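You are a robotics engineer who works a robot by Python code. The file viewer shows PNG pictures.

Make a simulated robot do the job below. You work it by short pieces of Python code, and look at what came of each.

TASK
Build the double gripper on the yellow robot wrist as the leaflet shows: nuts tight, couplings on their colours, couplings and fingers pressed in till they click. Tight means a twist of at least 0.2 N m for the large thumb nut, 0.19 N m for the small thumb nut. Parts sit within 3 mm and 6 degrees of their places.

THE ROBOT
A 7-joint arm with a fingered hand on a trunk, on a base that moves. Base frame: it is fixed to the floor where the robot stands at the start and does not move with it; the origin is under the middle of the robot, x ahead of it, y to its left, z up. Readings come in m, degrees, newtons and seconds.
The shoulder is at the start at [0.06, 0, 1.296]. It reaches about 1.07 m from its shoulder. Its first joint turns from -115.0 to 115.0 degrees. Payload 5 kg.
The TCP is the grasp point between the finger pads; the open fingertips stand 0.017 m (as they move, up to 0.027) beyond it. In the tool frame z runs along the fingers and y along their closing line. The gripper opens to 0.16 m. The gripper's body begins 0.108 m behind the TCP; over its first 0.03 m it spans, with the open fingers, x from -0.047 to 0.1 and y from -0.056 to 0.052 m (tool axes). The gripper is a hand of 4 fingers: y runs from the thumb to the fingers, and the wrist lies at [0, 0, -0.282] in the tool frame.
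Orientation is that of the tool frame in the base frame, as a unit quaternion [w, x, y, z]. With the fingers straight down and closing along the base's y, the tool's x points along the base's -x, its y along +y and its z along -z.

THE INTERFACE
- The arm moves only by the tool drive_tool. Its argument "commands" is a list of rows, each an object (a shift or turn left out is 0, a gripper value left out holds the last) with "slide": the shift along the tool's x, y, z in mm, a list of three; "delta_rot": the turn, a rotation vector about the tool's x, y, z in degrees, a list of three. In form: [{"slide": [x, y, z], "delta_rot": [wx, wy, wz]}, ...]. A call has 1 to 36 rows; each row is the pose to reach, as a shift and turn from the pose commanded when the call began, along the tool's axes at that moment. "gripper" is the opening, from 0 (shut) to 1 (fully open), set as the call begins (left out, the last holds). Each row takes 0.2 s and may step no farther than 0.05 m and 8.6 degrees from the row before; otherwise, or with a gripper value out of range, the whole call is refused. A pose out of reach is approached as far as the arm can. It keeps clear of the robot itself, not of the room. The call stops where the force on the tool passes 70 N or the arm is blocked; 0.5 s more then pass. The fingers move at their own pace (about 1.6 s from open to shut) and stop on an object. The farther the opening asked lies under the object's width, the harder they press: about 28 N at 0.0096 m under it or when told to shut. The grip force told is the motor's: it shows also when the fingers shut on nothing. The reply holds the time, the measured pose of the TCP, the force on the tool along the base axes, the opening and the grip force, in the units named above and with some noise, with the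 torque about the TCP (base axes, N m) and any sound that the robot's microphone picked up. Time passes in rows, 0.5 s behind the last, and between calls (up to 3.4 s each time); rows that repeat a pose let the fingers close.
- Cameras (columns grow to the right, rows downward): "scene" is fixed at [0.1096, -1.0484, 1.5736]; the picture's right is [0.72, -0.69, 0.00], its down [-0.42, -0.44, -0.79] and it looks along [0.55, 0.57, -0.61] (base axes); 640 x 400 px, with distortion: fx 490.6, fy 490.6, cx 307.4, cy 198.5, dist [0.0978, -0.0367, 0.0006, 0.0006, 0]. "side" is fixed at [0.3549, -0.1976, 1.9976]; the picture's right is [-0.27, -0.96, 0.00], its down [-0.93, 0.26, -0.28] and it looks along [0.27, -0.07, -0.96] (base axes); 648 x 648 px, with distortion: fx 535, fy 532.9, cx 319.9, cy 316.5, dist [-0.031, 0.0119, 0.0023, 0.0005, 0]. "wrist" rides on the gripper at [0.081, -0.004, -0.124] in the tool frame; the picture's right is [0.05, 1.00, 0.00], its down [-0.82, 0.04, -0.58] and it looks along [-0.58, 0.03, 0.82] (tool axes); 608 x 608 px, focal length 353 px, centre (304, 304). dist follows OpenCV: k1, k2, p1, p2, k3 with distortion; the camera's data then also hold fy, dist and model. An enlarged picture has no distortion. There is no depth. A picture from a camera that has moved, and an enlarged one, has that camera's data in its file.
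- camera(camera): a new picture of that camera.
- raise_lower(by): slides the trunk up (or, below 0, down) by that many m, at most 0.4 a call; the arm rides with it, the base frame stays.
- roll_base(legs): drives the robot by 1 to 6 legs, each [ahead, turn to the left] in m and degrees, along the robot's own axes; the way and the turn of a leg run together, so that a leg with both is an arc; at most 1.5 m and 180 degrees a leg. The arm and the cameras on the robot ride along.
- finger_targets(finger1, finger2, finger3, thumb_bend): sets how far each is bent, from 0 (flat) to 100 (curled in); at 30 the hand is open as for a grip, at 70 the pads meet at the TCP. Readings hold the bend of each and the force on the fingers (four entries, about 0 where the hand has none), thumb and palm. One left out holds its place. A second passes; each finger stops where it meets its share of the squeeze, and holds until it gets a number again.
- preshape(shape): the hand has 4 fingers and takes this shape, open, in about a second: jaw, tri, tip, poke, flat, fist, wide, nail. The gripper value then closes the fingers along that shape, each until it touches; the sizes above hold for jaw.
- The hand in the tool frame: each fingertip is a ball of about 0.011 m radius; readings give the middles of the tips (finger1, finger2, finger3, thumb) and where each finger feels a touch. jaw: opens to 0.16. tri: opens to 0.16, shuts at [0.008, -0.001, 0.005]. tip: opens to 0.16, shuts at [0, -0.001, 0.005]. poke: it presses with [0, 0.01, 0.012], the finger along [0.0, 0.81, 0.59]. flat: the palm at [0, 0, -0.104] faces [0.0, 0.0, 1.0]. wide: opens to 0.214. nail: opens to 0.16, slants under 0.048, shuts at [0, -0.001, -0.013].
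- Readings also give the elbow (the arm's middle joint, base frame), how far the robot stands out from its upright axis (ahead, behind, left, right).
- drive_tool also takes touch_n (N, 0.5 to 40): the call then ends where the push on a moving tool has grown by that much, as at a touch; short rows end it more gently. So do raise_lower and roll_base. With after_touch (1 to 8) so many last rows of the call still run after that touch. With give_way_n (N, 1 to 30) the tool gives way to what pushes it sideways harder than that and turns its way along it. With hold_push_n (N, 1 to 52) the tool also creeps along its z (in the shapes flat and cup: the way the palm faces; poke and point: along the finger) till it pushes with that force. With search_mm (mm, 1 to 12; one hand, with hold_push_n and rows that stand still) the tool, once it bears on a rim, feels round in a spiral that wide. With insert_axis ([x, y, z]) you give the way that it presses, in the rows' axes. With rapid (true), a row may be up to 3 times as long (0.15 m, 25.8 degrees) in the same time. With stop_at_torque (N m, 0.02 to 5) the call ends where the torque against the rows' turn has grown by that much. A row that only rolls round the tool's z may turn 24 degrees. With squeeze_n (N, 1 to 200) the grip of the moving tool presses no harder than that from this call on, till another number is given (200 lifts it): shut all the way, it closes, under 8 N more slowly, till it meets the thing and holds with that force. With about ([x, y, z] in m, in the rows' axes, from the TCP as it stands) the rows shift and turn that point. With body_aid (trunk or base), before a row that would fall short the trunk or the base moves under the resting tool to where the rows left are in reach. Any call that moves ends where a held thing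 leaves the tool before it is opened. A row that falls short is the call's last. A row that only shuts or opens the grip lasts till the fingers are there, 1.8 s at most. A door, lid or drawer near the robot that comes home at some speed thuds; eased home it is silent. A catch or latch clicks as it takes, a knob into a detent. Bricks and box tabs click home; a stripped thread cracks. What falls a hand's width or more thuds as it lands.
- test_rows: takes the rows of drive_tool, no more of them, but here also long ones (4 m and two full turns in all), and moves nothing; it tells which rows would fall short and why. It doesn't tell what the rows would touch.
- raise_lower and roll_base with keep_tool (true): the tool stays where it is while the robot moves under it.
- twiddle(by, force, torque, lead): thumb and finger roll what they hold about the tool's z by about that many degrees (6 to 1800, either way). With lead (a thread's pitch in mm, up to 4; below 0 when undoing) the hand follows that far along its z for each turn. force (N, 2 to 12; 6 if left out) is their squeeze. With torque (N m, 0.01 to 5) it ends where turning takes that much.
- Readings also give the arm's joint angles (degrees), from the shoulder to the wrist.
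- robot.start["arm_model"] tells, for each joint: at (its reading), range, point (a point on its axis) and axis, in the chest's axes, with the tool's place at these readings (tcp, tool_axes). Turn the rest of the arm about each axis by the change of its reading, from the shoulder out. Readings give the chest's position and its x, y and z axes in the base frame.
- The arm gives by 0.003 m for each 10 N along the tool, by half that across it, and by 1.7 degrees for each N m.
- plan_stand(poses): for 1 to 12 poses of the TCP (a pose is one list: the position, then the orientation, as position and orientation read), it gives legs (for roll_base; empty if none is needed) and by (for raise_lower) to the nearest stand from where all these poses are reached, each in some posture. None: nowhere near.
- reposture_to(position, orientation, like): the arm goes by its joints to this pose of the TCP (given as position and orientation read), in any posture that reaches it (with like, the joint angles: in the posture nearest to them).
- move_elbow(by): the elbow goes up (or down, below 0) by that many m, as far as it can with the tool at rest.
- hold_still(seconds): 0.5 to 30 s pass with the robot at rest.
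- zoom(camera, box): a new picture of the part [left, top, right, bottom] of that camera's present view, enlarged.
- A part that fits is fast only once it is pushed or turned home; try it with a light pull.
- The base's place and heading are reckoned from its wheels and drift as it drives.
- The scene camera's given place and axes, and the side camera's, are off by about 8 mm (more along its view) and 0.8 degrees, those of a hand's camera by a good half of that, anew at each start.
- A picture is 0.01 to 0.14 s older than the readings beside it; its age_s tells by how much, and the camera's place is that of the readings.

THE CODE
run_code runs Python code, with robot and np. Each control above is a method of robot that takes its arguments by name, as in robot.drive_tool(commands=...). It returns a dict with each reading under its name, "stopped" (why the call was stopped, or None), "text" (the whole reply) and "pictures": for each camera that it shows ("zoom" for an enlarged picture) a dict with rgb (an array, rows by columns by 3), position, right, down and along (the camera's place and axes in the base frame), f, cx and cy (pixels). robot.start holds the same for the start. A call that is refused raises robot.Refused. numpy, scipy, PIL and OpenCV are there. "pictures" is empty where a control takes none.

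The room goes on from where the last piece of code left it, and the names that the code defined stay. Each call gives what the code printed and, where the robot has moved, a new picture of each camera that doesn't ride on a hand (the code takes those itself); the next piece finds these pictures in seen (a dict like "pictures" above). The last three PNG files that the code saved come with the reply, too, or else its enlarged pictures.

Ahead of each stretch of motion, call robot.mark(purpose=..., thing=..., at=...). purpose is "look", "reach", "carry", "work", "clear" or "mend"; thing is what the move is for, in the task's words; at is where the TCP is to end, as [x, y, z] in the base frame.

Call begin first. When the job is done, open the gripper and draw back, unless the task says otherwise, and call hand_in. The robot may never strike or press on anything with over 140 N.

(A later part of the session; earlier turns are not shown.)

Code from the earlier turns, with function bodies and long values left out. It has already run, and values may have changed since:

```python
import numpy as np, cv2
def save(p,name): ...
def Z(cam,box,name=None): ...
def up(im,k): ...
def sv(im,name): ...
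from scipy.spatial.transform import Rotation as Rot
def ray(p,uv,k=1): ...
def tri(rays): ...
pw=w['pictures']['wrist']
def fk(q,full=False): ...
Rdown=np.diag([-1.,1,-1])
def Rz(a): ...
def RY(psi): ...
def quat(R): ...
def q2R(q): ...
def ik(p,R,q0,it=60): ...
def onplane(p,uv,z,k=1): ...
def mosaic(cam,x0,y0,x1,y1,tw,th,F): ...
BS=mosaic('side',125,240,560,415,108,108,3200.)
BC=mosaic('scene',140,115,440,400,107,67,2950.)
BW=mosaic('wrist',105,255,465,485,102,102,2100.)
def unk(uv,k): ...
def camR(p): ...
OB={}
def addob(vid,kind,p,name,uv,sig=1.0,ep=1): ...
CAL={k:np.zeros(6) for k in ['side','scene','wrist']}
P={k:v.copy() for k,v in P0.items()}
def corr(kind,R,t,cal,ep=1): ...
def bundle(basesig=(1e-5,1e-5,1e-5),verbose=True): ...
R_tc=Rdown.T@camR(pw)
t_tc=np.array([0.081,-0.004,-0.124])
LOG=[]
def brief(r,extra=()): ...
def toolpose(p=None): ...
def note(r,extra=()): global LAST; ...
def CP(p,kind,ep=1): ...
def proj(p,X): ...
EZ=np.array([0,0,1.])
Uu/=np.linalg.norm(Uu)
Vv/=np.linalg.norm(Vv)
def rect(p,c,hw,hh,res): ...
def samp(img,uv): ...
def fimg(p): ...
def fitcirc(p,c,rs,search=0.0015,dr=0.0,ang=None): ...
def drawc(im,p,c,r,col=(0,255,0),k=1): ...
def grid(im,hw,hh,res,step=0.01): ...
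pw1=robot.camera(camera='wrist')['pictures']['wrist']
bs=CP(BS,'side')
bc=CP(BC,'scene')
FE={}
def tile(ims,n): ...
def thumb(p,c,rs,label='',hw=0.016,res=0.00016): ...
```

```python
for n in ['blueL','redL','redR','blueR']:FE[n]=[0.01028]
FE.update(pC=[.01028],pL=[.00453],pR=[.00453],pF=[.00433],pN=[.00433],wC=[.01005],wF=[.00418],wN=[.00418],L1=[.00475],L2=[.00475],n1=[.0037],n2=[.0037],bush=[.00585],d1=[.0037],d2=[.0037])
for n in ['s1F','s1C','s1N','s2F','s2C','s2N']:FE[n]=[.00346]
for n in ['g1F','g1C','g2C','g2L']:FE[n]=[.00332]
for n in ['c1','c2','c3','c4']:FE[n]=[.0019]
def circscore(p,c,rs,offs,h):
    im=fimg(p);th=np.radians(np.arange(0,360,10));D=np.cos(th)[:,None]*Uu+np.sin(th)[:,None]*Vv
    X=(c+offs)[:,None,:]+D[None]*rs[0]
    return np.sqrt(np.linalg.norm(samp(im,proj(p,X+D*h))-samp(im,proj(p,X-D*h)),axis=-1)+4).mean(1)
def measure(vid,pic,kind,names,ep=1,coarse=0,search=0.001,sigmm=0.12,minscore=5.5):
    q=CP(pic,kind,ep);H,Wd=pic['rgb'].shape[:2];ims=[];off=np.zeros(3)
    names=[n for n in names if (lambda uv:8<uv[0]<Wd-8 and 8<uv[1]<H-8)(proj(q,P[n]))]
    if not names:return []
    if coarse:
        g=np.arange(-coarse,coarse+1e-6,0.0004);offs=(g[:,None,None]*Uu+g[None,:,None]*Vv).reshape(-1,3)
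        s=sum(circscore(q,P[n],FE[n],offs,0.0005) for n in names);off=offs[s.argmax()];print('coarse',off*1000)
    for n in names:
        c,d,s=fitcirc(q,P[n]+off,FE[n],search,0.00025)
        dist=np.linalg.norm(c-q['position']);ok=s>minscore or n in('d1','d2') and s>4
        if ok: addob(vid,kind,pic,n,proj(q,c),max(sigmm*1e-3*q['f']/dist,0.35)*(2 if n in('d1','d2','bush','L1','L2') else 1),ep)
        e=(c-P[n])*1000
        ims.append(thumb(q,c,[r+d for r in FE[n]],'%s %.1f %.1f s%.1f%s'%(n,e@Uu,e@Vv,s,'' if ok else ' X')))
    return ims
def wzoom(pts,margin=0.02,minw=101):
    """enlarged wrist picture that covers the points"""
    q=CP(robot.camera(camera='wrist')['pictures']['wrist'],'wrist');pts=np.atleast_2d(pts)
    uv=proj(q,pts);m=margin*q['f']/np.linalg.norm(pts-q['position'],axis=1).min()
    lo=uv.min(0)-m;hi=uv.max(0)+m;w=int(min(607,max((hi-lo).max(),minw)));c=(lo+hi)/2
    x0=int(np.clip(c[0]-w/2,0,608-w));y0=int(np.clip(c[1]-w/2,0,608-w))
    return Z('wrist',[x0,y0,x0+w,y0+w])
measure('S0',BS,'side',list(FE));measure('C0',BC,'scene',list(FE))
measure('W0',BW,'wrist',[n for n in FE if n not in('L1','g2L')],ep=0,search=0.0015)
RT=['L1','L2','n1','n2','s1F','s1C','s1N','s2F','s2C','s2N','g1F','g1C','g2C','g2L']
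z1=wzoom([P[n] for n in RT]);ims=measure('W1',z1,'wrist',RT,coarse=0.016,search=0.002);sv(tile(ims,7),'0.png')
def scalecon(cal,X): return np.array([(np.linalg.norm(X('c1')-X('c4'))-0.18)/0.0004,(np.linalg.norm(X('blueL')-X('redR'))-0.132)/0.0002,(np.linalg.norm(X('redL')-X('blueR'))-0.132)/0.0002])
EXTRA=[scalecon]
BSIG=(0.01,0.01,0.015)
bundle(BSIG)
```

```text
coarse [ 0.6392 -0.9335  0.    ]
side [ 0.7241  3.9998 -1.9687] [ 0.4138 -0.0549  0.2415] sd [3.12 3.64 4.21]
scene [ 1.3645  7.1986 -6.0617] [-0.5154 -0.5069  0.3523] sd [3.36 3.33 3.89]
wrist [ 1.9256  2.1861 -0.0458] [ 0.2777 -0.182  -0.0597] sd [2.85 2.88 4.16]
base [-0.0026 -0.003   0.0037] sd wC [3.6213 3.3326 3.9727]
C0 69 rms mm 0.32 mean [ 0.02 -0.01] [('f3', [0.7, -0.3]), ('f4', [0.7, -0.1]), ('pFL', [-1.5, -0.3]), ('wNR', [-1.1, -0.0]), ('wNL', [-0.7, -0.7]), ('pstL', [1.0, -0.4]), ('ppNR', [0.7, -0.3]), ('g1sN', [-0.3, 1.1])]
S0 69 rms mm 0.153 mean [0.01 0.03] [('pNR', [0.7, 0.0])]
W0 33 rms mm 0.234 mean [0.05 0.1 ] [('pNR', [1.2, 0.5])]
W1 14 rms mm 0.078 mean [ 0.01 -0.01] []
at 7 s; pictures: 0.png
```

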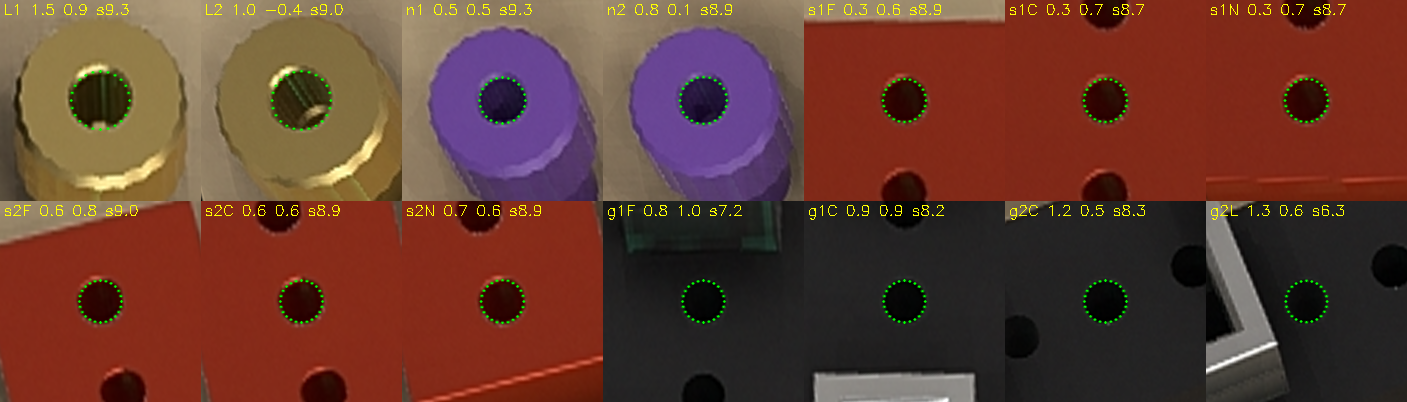

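```python
robot.mark(purpose='reach',thing='brass bush',at=[float(v) for v in P['bush']])
r=note(robot.preshape(shape='tip'),('fingertips','bend','orient'))
pw2=robot.camera(camera='wrist')['pictures']['wrist'];save(pw2,'0.png')
p=Z('scene',[60,130,360,400]);sv(up(p['rgb'],2),'1.png')
for a,b,c,d in LOG: print(np.array(a)-c,b,quat(d))
```

```text
t 7.7 stop None pos [0.2935, -0.6917, 1.1256] F [-0.1, -0.3, 0.4] T [0.01, 0.02, 0.01] w 0.1599 gf 0.0 ff [0.0, 0.0, 0.0, 0.1, 0.0, 0.0]
   | orientation: [0.0, 0.099, 0.995, 0.0]
   | bend: [2.0, 30.0, 2.0, 27.0]
   | fingertips: [[0.0306, 0.1239, -0.0144], [-0.0001, 0.0899, 0.0072], [-0.0306, 0.124, -0.0148], [-0.0004, -0.0929, 0.0047]]
[-0.0003 -0.0005 -0.0011] [0.0, 0.098, 0.995, 0.0] [0.00020537131941087197, 0.09849866826232631, 0.9951367059177776, -0.0009522123103237821]
[-0.0004 -0.0005 -0.0012] [0.0, 0.099, 0.995, 0.0] [0.0004286164559807836, 0.09898361673697008, 0.995088693243696, -0.0007432927793323125]
at 8 s; pictures: scene, side, 0.png, 1.png
```

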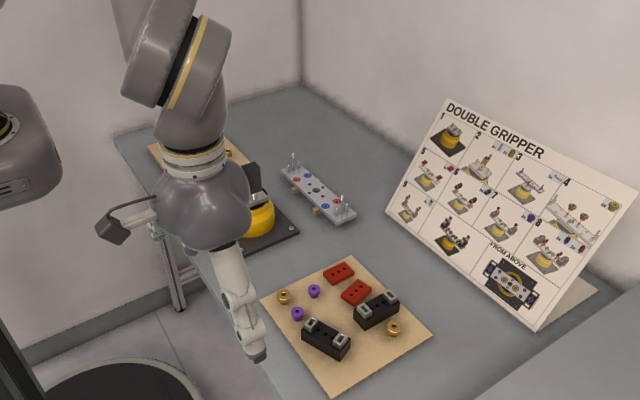

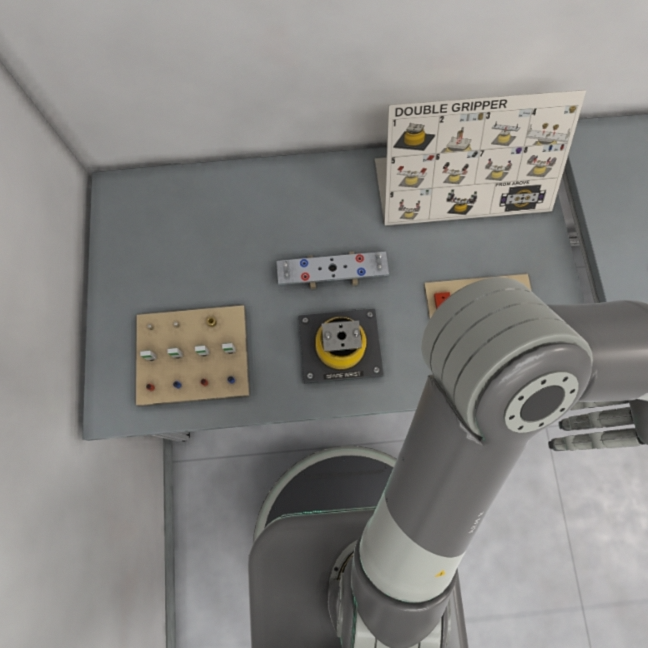

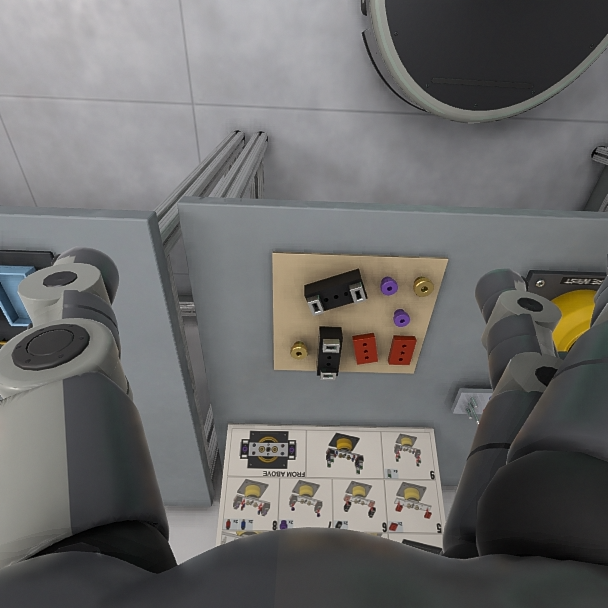

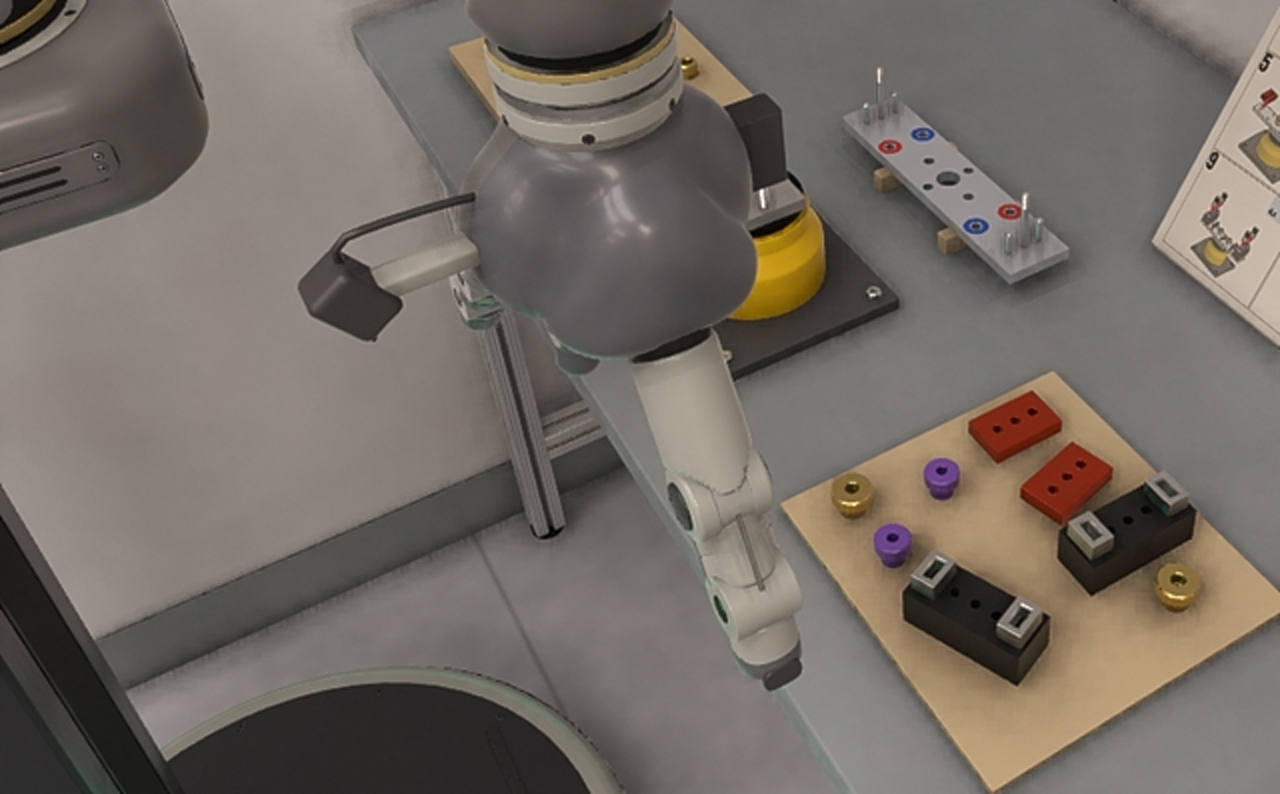

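```python
from scipy.interpolate import BSpline
PSI0=np.degrees(np.arctan2(Vv[1],Vv[0]));print(PSI0)
def yaw(R): return np.degrees(np.arctan2(-R[0,1],R[1,1]))
PSI=yaw(toolpose()[1])   # unwrapped yaw of the tool
def curpsi(R):
    y=yaw(R);return y+360*np.round((PSI-y)/360)
def mkrows(wps,vmax=0.045,wmax=8.2,ease=True,start=None,Rend=None):
    """wps: [(pos,psi)], inner ones are spline controls"""
    p0,R0=start or toolpose();ps0=curpsi(R0)
    Cn=np.array([np.r_[p0,ps0]]+[np.r_[p,ps] for p,ps in wps]);k=min(2,len(Cn)-1)
    kn=np.r_[np.zeros(k),np.linspace(0,1,len(Cn)-k+1),np.ones(k)]
    X=BSpline(kn,Cn,k)(np.linspace(0,1,600));d=np.diff(X,axis=0)
    s=np.r_[0,np.cumsum(np.maximum(np.linalg.norm(d[:,:3],axis=1)/vmax,np.abs(d[:,3])/wmax))]
    L=s[-1]
    for n in range(1,200):
        w=np.ones(n)
        if ease:
            w=np.minimum(w,np.minimum((np.arange(n)+1)/2.5,(n-np.arange(n))/3.2))
        if w.sum()>=L:break
    ss=np.cumsum(w)/w.sum()*L;rows=[]
    tilt=Rot.from_matrix(RY(ps0).T@R0).as_rotvec()
    tend=np.zeros(3) if Rend is None else Rot.from_matrix(RY(Cn[-1,3]).T@Rend).as_rotvec()
    for a in ss:
        x=np.array([np.interp(a,s,X[:,j]) for j in range(4)]);f=a/L if L>0 else 1
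        R=RY(x[3])@Rot.from_rotvec(tilt*(1-f)+tend*f).as_matrix()
        rv=Rot.from_matrix(R0.T@R).as_rotvec();want=-np.radians(x[3]-ps0)
        if abs(rv[2]-want)>np.pi: rv=rv*(1-2*np.pi/np.linalg.norm(rv))
        rows.append(dict(slide=(R0.T@(x[:3]-p0)*1000).round(2).tolist(),delta_rot=np.degrees(rv).round(3).tolist()))
    return rows
def go(wps,vmax=0.045,wmax=8.2,ease=True,Rend=None,hold=0,extra=(),**kw):
    global PSI
    rows=mkrows(wps,vmax,wmax,ease,Rend=Rend);rows+=[rows[-1]]*hold
    assert len(rows)<=36,len(rows)
    r=robot.drive_tool(commands=rows,**kw);PSI=wps[-1][1];note(r,extra)
    p,R=toolpose();PSI=curpsi(R);print('   rows',len(rows),'err mm',((p-wps[-1][0])*1000).round(2),'psi',round(PSI,2),'tilt',np.degrees(R[:2,2]).round(2),'j',r['joint angles'])
    return r
def UV(u,v,z): return Uu*u+Vv*v+EZ*z
def uvz(p): return np.array([p@Uu,p@Vv,p[2]])
hov=P['bush']+[0,0,0.12]
wp=[(np.array([0.60,-0.42,1.12]),125),(hov,PSI0+270)]
rows=mkrows(wp,wmax=8.5);print(len(rows));print(robot.test_rows(commands=rows)['text'])
```

```text
-10.60205829282848
34
every row is in reach
fingertips at the last pose, as now bent (base frame): [[0.872, -0.04, 0.958], [0.833, -0.063, 0.937], [0.861, -0.099, 0.958], [0.653, -0.029, 0.941]]
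at 8 s; pictures: scene, side
```

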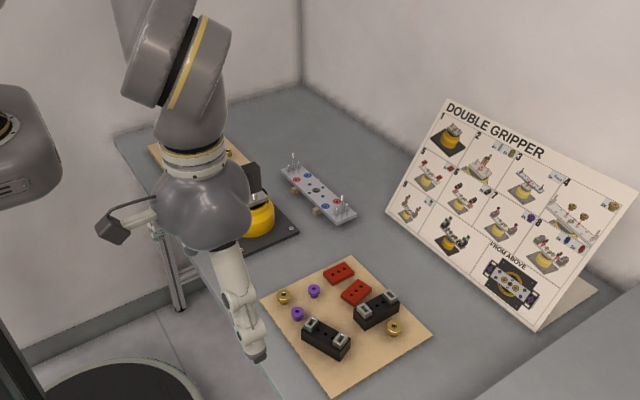

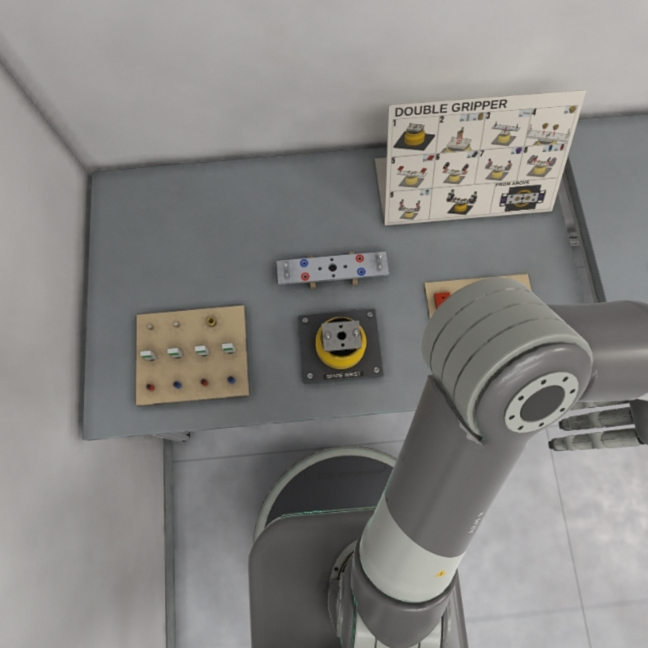

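```python
robot.mark(purpose='reach',thing='brass bush',at=[float(v) for v in P['bush']])
r=go(wp,wmax=8.5,gripper=0.034/0.16,extra=('fingertips','elbow'))
pw2=robot.camera(camera='wrist')['pictures']['wrist'];save(pw2,'0.png')
p=Z('scene',[110,20,310,200]);sv(up(p['rgb'],2),'1.png')
```

```text
t 15.1 stop None pos [0.7441, -0.0464, 0.9433] F [0.1, -0.1, -0.3] T [0.01, -0.02, -0.01] w 0.0335 gf 0.0 ff [0.0, 0.0, 0.0, 0.1, 0.0, 0.0]
   | fingertips: [[0.0303, 0.1251, -0.0145], [0.0001, 0.0276, 0.0069], [-0.0296, 0.1253, -0.0147], [0.0004, -0.0306, 0.0045]]
   | elbow: [0.4873, -0.1417, 1.5084]
   | joints allow a turn about the tool's z of: [220.0, -220.0]
   rows 34 err mm [-0.9   1.13 -1.37] psi 259.48 tilt [-0.31 -0.18] j [-27.5, 50.7, 3.0, 91.1, -15.4, 44.7, 20.0]
at 15 s; pictures: scene, side, 0.png, 1.png
```

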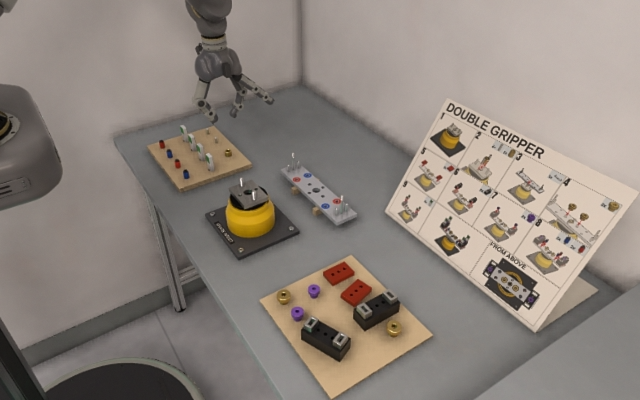

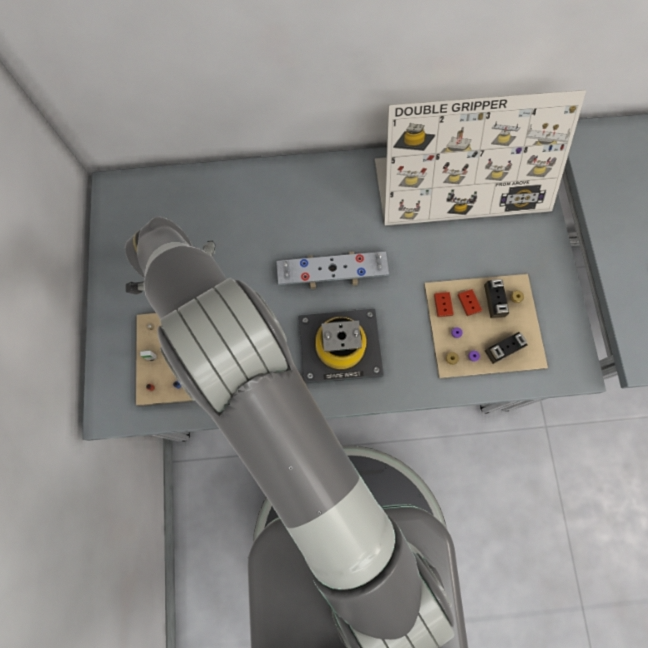

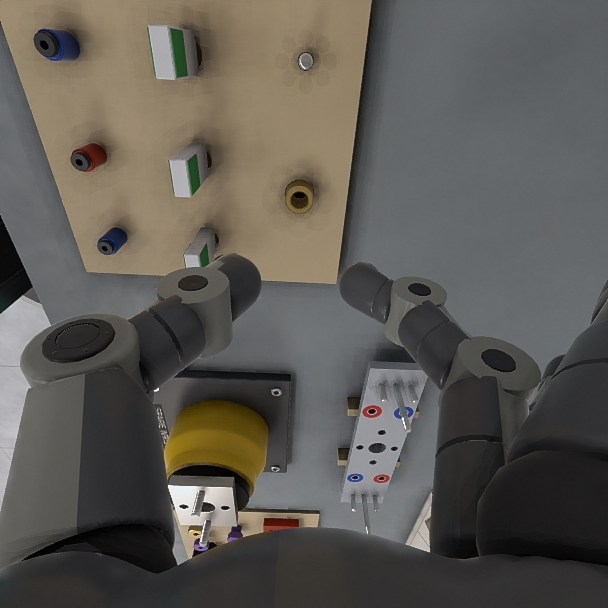

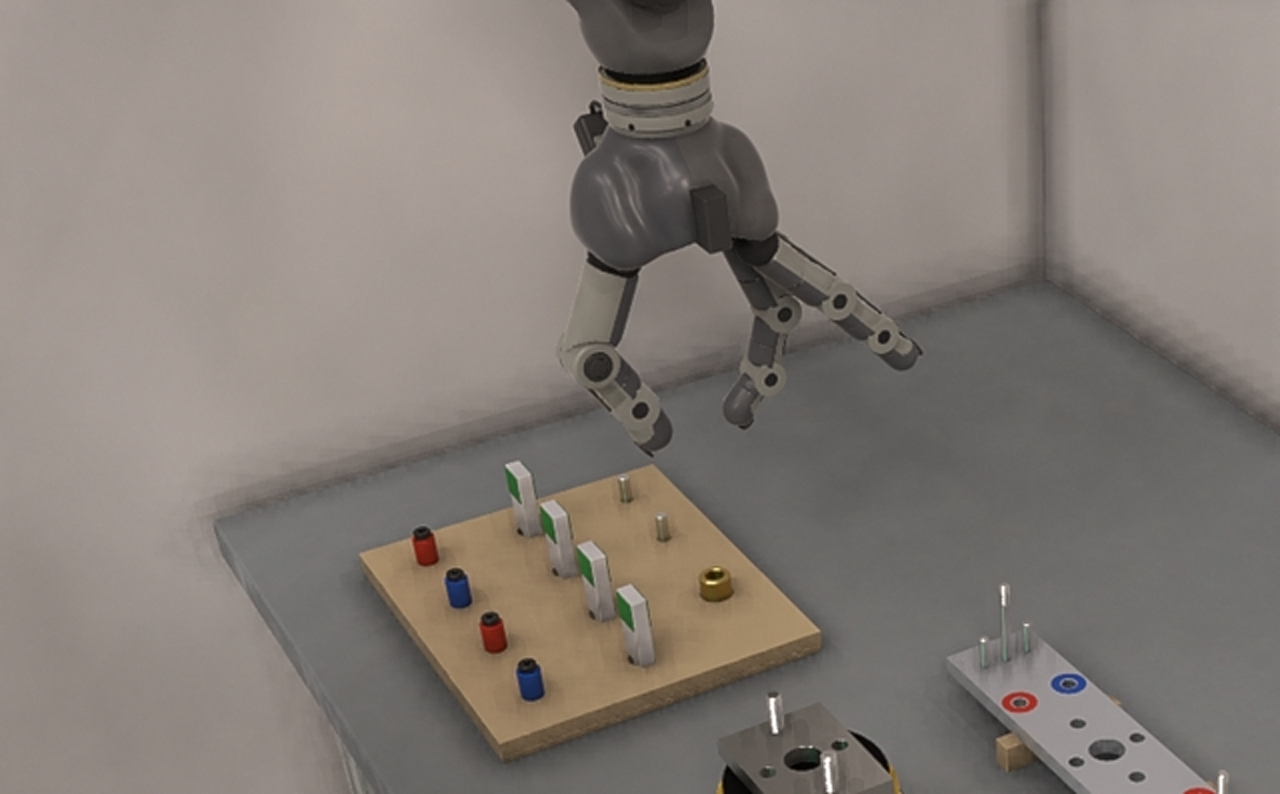

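```python
ims=[]
for grp in [['bush','d2'],['c2','c3','c4'],['pC','pL','pR','pF','pN','redL','blueR','redR'],['wF','wN']]:
    z=wzoom([P[n] for n in grp]);ims+=measure('W2',z,'wrist',grp,coarse=0.008 if len(grp)>2 else 0.005,search=0.0015)
sv(tile(ims,8),'0.png');bundle(BSIG)
def tipsW(r=None):
    p,R=toolpose();return p+np.array((r or LAST)['fingertips'])@R.T
def drawball(im,q,c,r,k=1,col=(0,255,0)):
    d=c-q['position'];L=np.linalg.norm(d);d/=L;a=np.cross(d,[0.3,0.2,1]);a/=np.linalg.norm(a);b=np.cross(d,a)
    th=np.radians(np.arange(0,360,10));X=c-d*r*r/L+np.sqrt(r*r-r**4/L/L)*(np.cos(th)[:,None]*a+np.sin(th)[:,None]*b)
    for u in (proj(q,np.vstack([X,c]))+.5)*k-.5: cv2.circle(im,(int(u[0]*16),int(u[1]*16)),16,col,-1,cv2.LINE_AA,4)
def zoomat(cam,pts,margin=0.02):
    if cam=='wrist':return wzoom(pts,margin)
    B=CP(BC if cam=='scene' else BS,cam);f,cx,cy,Wd,H,k1=(490.6,307.4,198.5,640,400,0.0978) if cam=='scene' else (535,319.9,316.5,648,648,-0.031)
    pts=np.atleast_2d(pts);xy=(proj(B,pts)-[B['cx'],B['cy']])/B['f'];uv=xy*(1+k1*(xy**2).sum(1))[:,None]*f+[cx,cy]
    m=margin*f/np.linalg.norm(pts[0]-B['position']);lo=uv.min(0)-m;hi=uv.max(0)+m;c=(lo+hi)/2
    w=max(hi[0]-lo[0],(hi[1]-lo[1])*Wd/H,Wd/6.);h=w*H/Wd
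    x0=np.clip(c[0]-w/2,0,Wd-w);y0=np.clip(c[1]-h/2,0,H-h)
    return Z(cam,[int(x0),int(y0),int(x0+w),int(y0+h)])
T=tipsW()
zw=wzoom(T[[1,3]],0.022);im=up(zw['rgb'],2)
for c in T:drawball(im,CP(zw,'wrist'),c,0.011,2)
sv(im,'1.png')
zc=zoomat('scene',T,0.03);im=up(zc['rgb'],2)
for c in T:drawball(im,CP(zc,'scene'),c,0.011,2)
sv(im,'2.png')
for a,b,c,d in LOG: print(np.array(a)-c,b,np.array(quat(d)))
```

```text
coarse [-3.7467 -1.5369  0.    ]
coarse [-4.2997 -1.2299  0.    ]
coarse [-4.4469 -2.0163  0.    ]
coarse [-4.5815 -3.8223  0.    ]
side [ 3.8712  3.8205 -2.3792] [ 0.3066 -0.2119  0.2636] sd [1.92 1.67 3.67]
scene [-0.8079  7.1967 -4.7891] [-0.4783 -0.5396  0.3865] sd [2.59 2.97 2.47]
wrist [ 2.4672  1.2657 -1.7872] [ 0.2971 -0.0679 -0.0352] sd [1.84 2.18 3.03]
base [-0.0018 -0.0034  0.0037] sd wC [0.8809 0.7466 3.648 ]
C0 69 rms mm 0.32 mean [ 0.03 -0.01] [('f3', [0.7, -0.3]), ('f4', [0.8, -0.1]), ('bNR', [-0.5, 0.7]), ('pFL', [-1.4, -0.3]), ('wNR', [-1.1, -0.1]), ('wNL', [-0.6, -0.8]), ('pstL', [1.2, -0.5]), ('ppNR', [0.8, -0.3]), ('g1sN', [-0.3, 1.1])]
S0 69 rms mm 0.156 mean [0.02 0.03] [('pNR', [0.7, 0.0])]
W0 33 rms mm 0.241 mean [0.07 0.1 ] [('wFR', [0.0, 0.7]), ('pNR', [1.1, 0.5])]
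W1 14 rms mm 0.121 mean [ 0.01 -0.02] []
W2 15 rms mm 0.04 mean [-0.   -0.01] []
[-0.0003 -0.0005 -0.0011] [0.0, 0.098, 0.995, 0.0] [ 0.0002  0.0985  0.9951 -0.001 ]
[-0.0004 -0.0005 -0.0012] [0.0, 0.099, 0.995, 0.0] [ 0.0004  0.099   0.9951 -0.0007]
[ 0.0011 -0.0003 -0.0007] [0.0, 0.769, 0.639, -0.002] [-0.0005  0.7689  0.6393 -0.003 ]
at 15 s; pictures: 0.png, 1.png, 2.png
```

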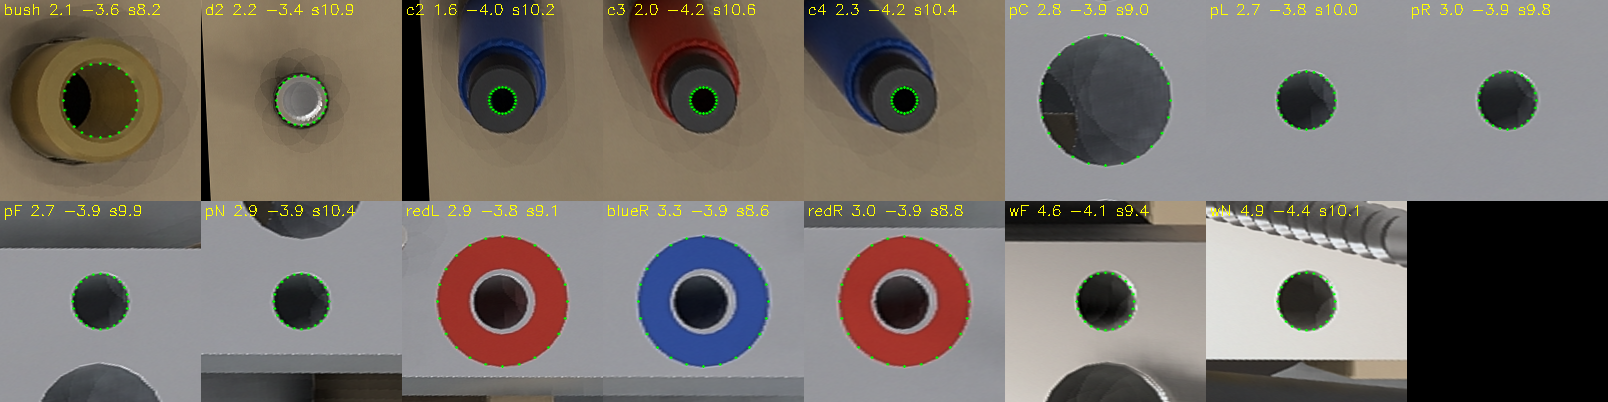

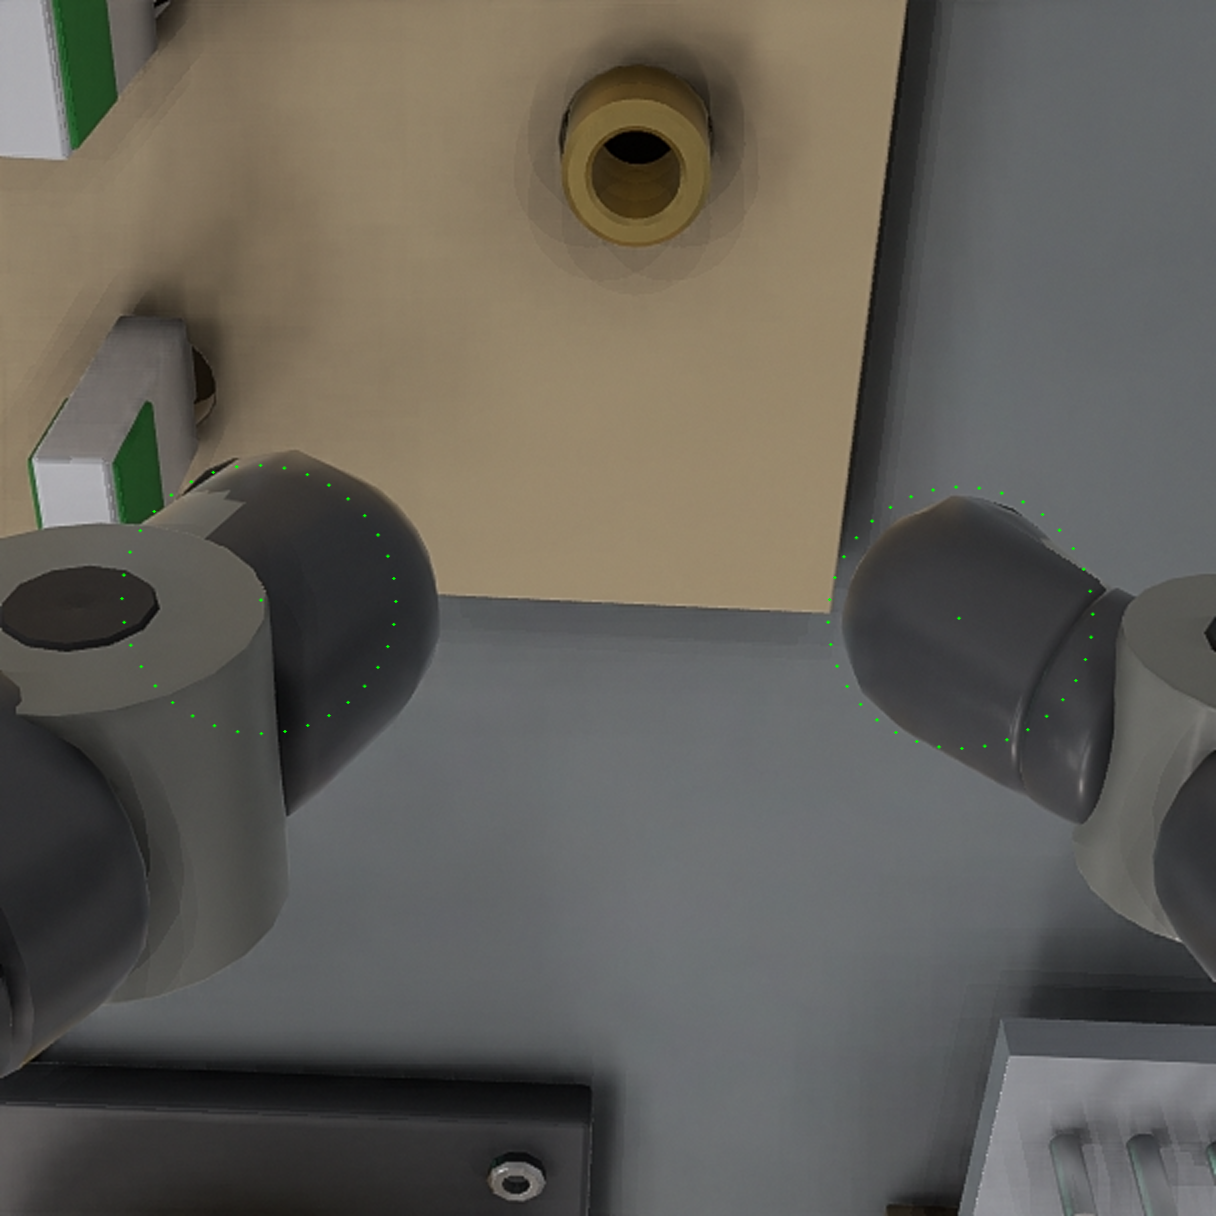

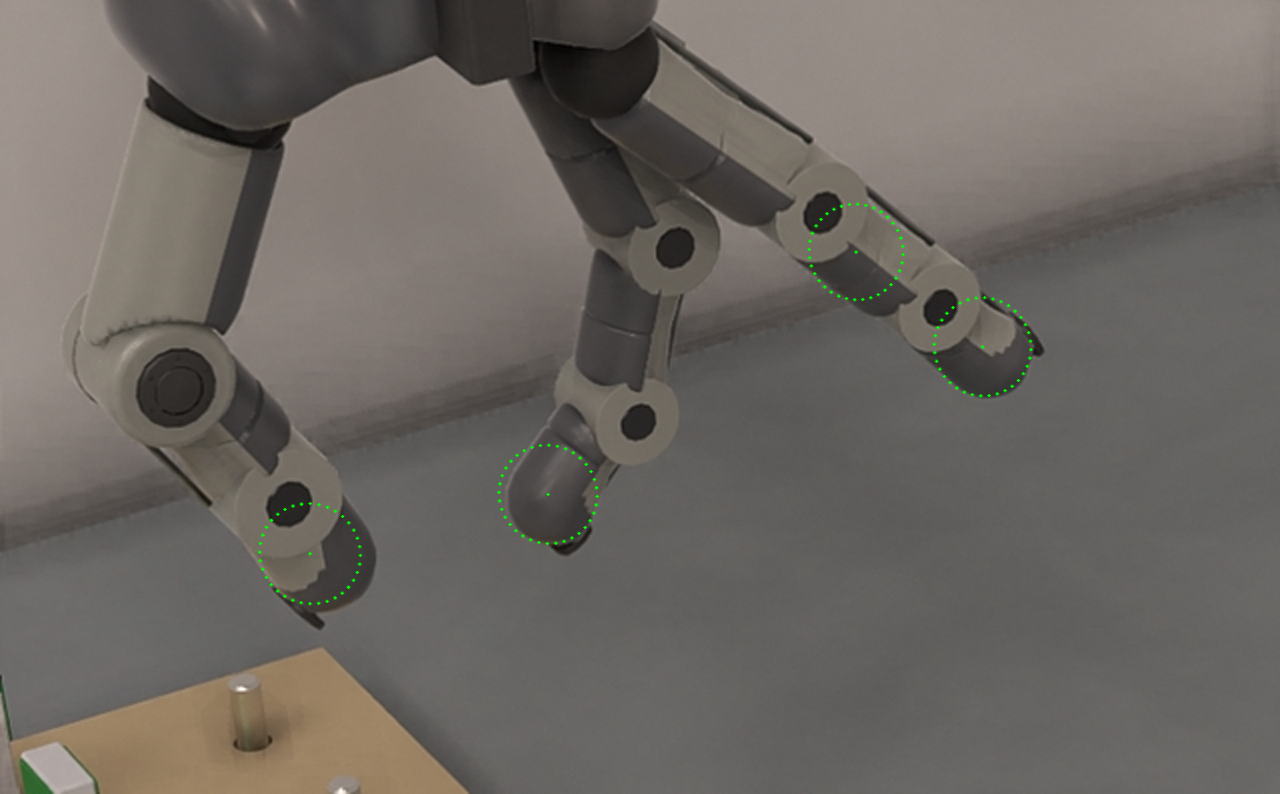

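```python
TIPC=[]
def addtip(kind,pic,X,uv,sigmm=0.4): TIPC.append((kind,camR(pic),np.array(pic['position']),X.copy(),np.array([(uv[0]-pic['cx'])/pic['f'],(uv[1]-pic['cy'])/pic['f']]),sigmm*1e-3))
addtip('wrist',zw,T[1],unk((968,620),2));addtip('wrist',zw,T[3],unk((283,603),2))
addtip('scene',zc,T[1],unk((553,496),2));addtip('scene',zc,T[3],unk((318,553),2));addtip('scene',zc,T[2],unk((986,351),2))
def tipcon(cal,X):
    o=[]
    for kind,R,t,x,xy,s in TIPC:
        R2,t2=corr(kind,R,t,cal);c=R2.T@(x-t2);o.append((c[:2]-xy*c[2])/s)
    return np.concatenate(o)
EXTRA=[scalecon,tipcon];bundle(BSIG);print(tipcon(CAL,None)*0.4)
pt,Rt=toolpose()
for n,a,b in [('th dist',(193,282),(290,503)),('th mid',(78,338),(176,388)),('f dist',(419,289),(638,422)),('f mid',(498,360),(675,247))]:
    o1,d1=ray(CP(pw2,'wrist'),a);o2,d2=ray(CP(zc,'scene'),b,2)
    o1=Rt.T@(o1-pt);d1=Rt.T@d1;o2=Rt.T@(o2-pt)*[-1,1,1];d2=Rt.T@d2*[-1,1,1]
    x,e=tri([(o1,d1),(o2,d2)]);print(n,x*1000,np.array(e)*1000)
for n in ['bush','d1','d2','f3','f4','bFR','wC','wF','wN','stL','stR','pC','tFL']:print(n,uvz(P[n]))
print('axis',np.degrees(np.arctan2(*(P['blueL']+P['redL']-P['redR']-P['blueR'])[[1,0]]))-90,np.degrees(np.arctan2(*(P['c1']-P['c4'])[[1,0]]))-90,np.degrees(np.arctan2(*(P['wF']-P['wN'])[[1,0]])))
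zc2=zoomat('scene',T[[1,3]],0.02);sv(up(zc2['rgb'],2),'0.png')
```

```text
side [ 5.3517  5.1215 -4.6499] [ 0.3412 -0.2742  0.1643] sd [0.8  0.97 0.62]
scene [ 0.0524  7.3626 -6.8576] [-0.455  -0.6024  0.2951] sd [0.64 0.68 0.64]
wrist [ 1.0914  1.1335 -2.7186] [ 0.2578 -0.0001 -0.1175] sd [0.29 0.29 0.31]
base [-0.0026 -0.0032  0.0038] sd wC [0.2017 0.1851 0.3033]
C0 69 rms mm 0.324 mean [ 0.03 -0.02] [('f3', [0.7, -0.3]), ('f4', [0.8, -0.0]), ('bNR', [-0.5, 0.7]), ('pFL', [-1.4, -0.3]), ('wNR', [-1.1, -0.1]), ('wNL', [-0.6, -0.8]), ('pstL', [1.2, -0.5]), ('ppNR', [0.8, -0.3]), ('g1sN', [-0.3, 1.1])]
S0 69 rms mm 0.158 mean [0.02 0.03] [('pNR', [0.8, 0.0])]
W0 33 rms mm 0.242 mean [0.07 0.1 ] [('wFR', [0.0, 0.7]), ('pNR', [1.1, 0.6])]
W1 14 rms mm 0.121 mean [ 0.01 -0.02] []
W2 15 rms mm 0.044 mean [-0.   -0.01] []
[ 0.2432 -0.0749 -0.4622 -0.239   0.1198 -0.0347 -0.4792  0.3899  0.3461 -0.3998]
th dist [ 12.7267 -39.8097 -16.8984] [0.0643 0.0643]
th mid [ 14.7792 -62.2257 -51.8302] [0.1565 0.1565]
f dist [ 10.3212  45.5152 -10.9362] [0.0403 0.0403]
f mid [ 11.3695  58.21   -50.6644] [0.0604 0.0604]
bush [-0.0909  0.7361  0.8278]
d1 [-0.2309  0.736   0.8314]
d2 [-0.1709  0.736   0.8314]
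f3 [-0.1097  0.6647  0.8646]
f4 [-0.0502  0.6647  0.8646]
bFR [-0.016   0.7708  0.8145]
wC [0.1991 0.656  0.8998]
wF [0.1992 0.6766 0.8998]
wN [0.1993 0.6355 0.8998]
stL [0.169  0.656  0.9215]
stR [0.2286 0.656  0.9212]
pC [0.1989 0.8411 0.8279]
tFL [0.4139 0.791  0.805 ]
axis -10.62274166246371 -10.579986831086131 -10.520540455087742
at 15 s; pictures: 0.png
```

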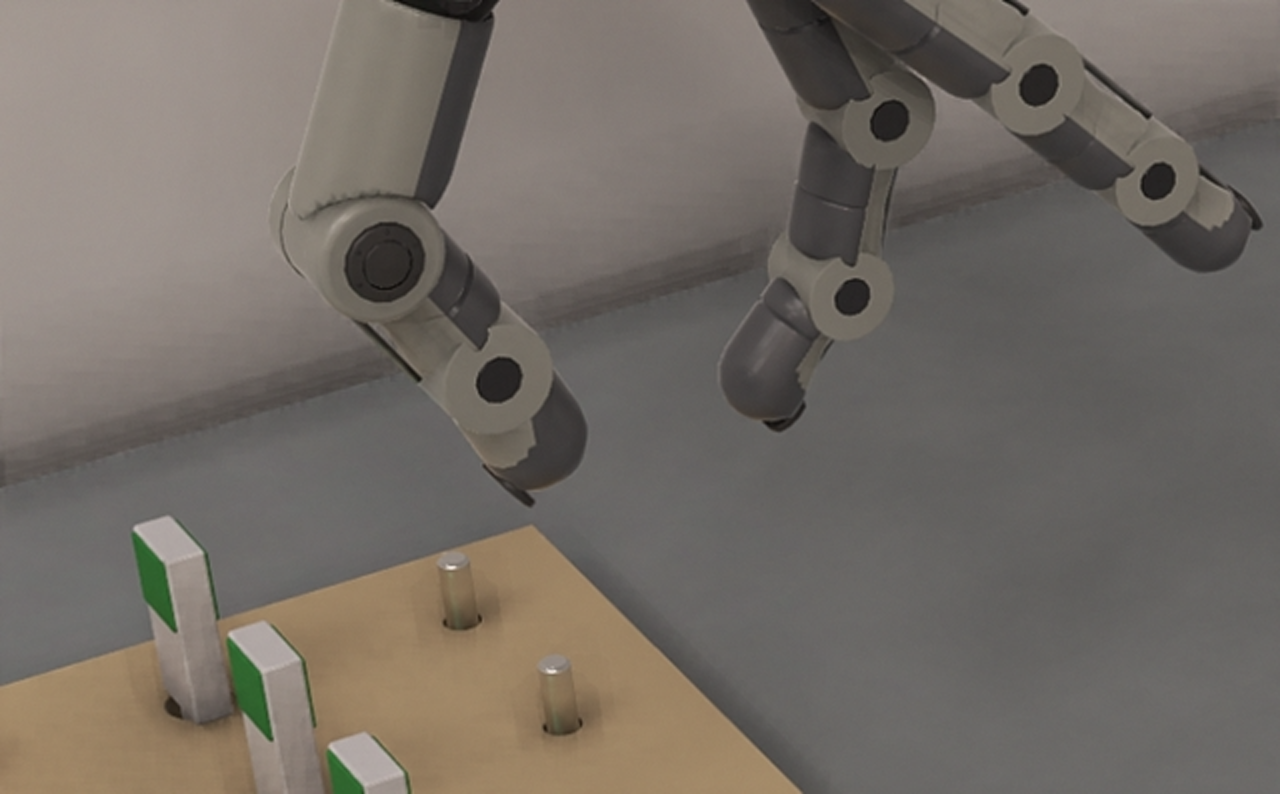

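```python
def toolplane(q,uv,k,pt,Rt,x=0):
    o,d=ray(q,uv,k);o=Rt.T@(o-pt);d=Rt.T@d;return o+d*(x-o[0])/d[0]
q=CP(zc2,'scene')
for n,uv in [('thumb nail',(532,503)),('finger nail',(776,428))]:
    print(n,[toolplane(q,uv,2,pt,Rt,x)*1000 for x in(-0.003,0,0.003)])
print(Rt.T@(q['position']-pt))
q=CP(zw,'wrist')
for n,uv in [('thumb nail corner',(236,459)),('finger nail',(1000,505))]:
    print(n,[toolplane(q,uv,2,pt,Rt,x)*1000 for x in(0,0.003,0.006)])
z=wzoom(T[[3]],0.02);z2=wzoom(T[[1]],0.02);sv(np.hstack([z['rgb'],z2['rgb']]),'1.png')
acc=[zoomat('scene',T[[1,3]],0.02) for _ in range(3)];im=np.mean([a['rgb'] for a in acc],0).astype(np.uint8)[120:290,200:440];sv(up(np.clip(im*1.5,0,255).astype(np.uint8),5),'0.png')
```

```text
thumb nail [array([ -3.    , -32.9279,  20.035 ]), array([  0.    , -31.8044,  21.7705]), array([  3.    , -30.6809,  23.506 ])]
finger nail [array([-3.    , 26.8929, 19.4562]), array([ 0.    , 28.1782, 21.1902]), array([ 3.    , 29.4635, 22.9241])]
[-1.1118 -0.4482 -0.6214]
thumb nail corner [array([  0.    , -38.8336,  30.0061]), array([  3.    , -37.5156,  24.245 ]), array([  6.    , -36.1977,  18.4838])]
finger nail [array([ 0.    , 33.2768, 27.9243]), array([ 3.    , 31.9467, 22.2396]), array([ 6.    , 30.6166, 16.5549])]
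at 15 s; pictures: 1.png, 0.png
```

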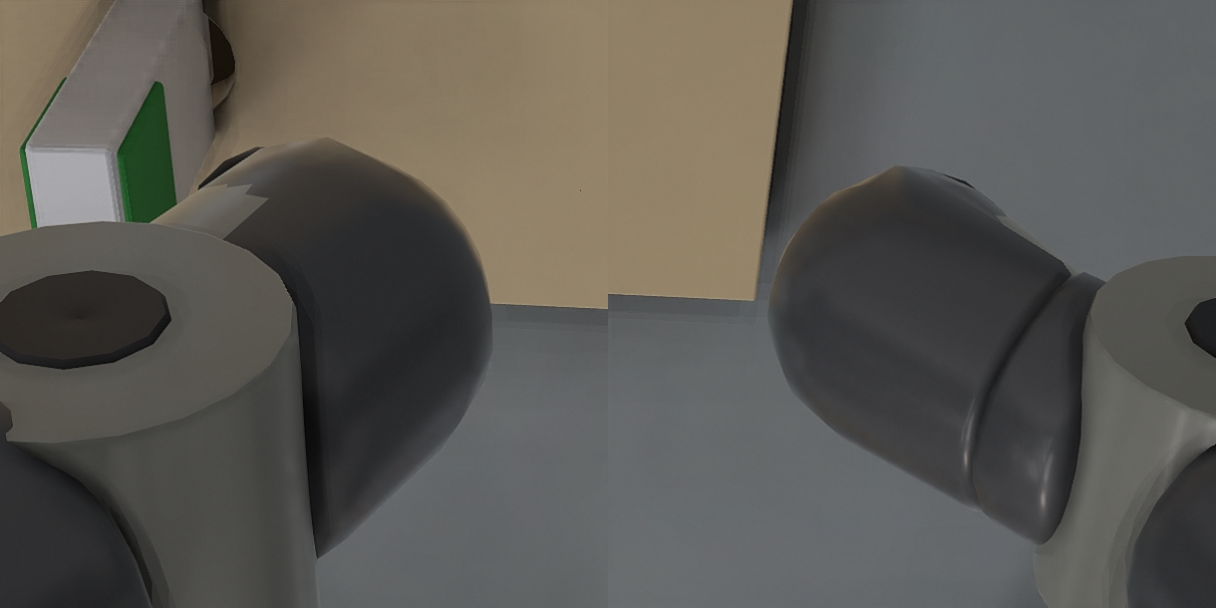

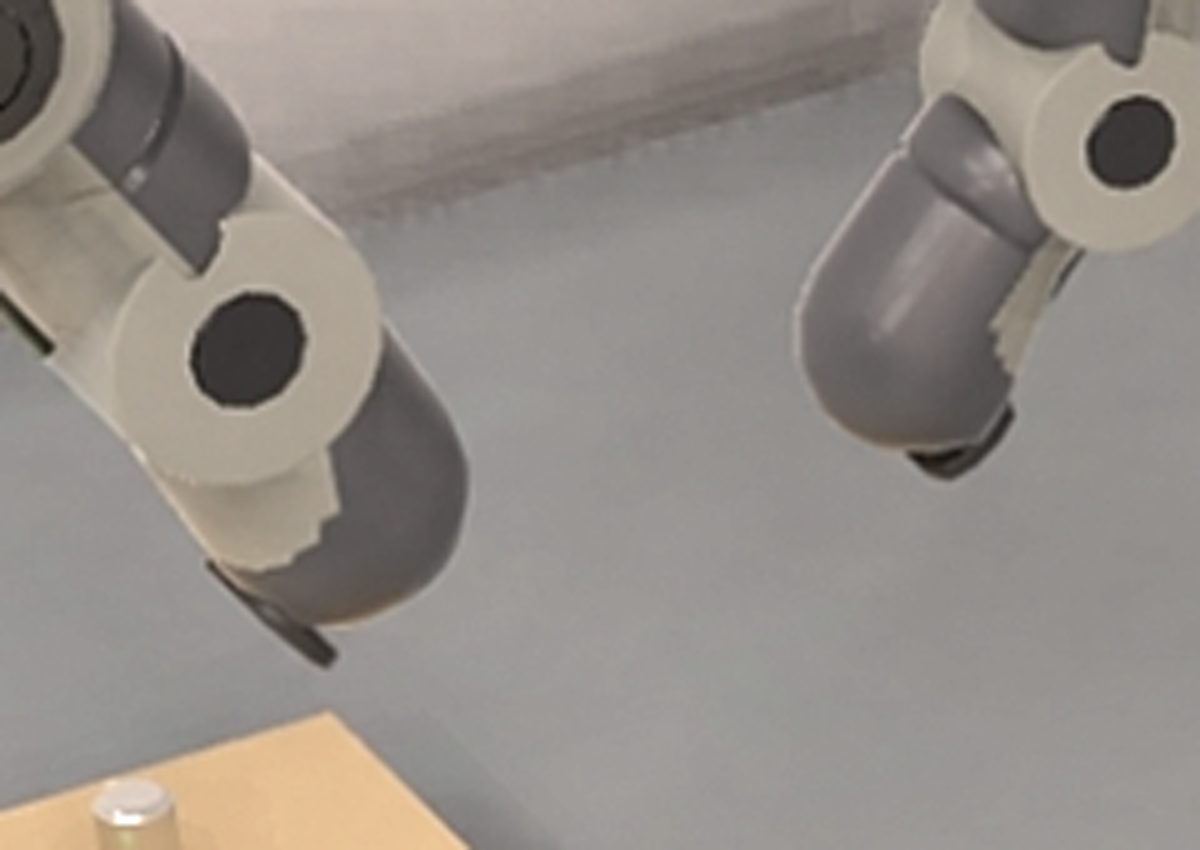

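```python
print(toolpose()[0]-hov)
ZB=0.8145
g=P['bush'].copy();g[2]=ZB+0.036
r=go([(g,PSI0+278)],vmax=0.03,extra=('fingertips',))
z=wzoom([P['bush']],0.03);ims=measure('W3',z,'wrist',['bush'],search=0.002)
z2=wzoom([P['d2']],0.02);ims+=measure('W3',z2,'wrist',['d2'],search=0.002)
sv(np.hstack([z['rgb'],np.pad(tile(ims,1),((0,608-201*len(ims)),(0,0),(0,0)))]),'0.png')
sv(up(zoomat('scene',[P['bush'],P['f3']],0.035)['rgb'],2),'1.png')
```

```text
[-0.0009  0.0011 -0.0014]
t 17.0 stop None pos [0.7406, -0.0459, 0.8518] F [0.4, 0.5, 0.5] T [-0.01, -0.01, 0.01] w 0.0335 gf 0.0 ff [0.0, 0.0, 0.0, 0.1, 0.1, 0.0]
   | fingertips: [[0.0303, 0.1251, -0.0145], [0.0001, 0.0276, 0.0069], [-0.0296, 0.1253, -0.0147], [0.0004, -0.0306, 0.0045]]
   | joints allow a turn about the tool's z of: [220.0, -220.0]
   rows 6 err mm [-0.56  0.27  2.58] psi 267.26 tilt [0.25 0.3 ] j [-26.5, 60.8, 4.4, 88.3, -15.9, 35.7, 16.7]
at 17 s; pictures: scene, side, 0.png, 1.png
```

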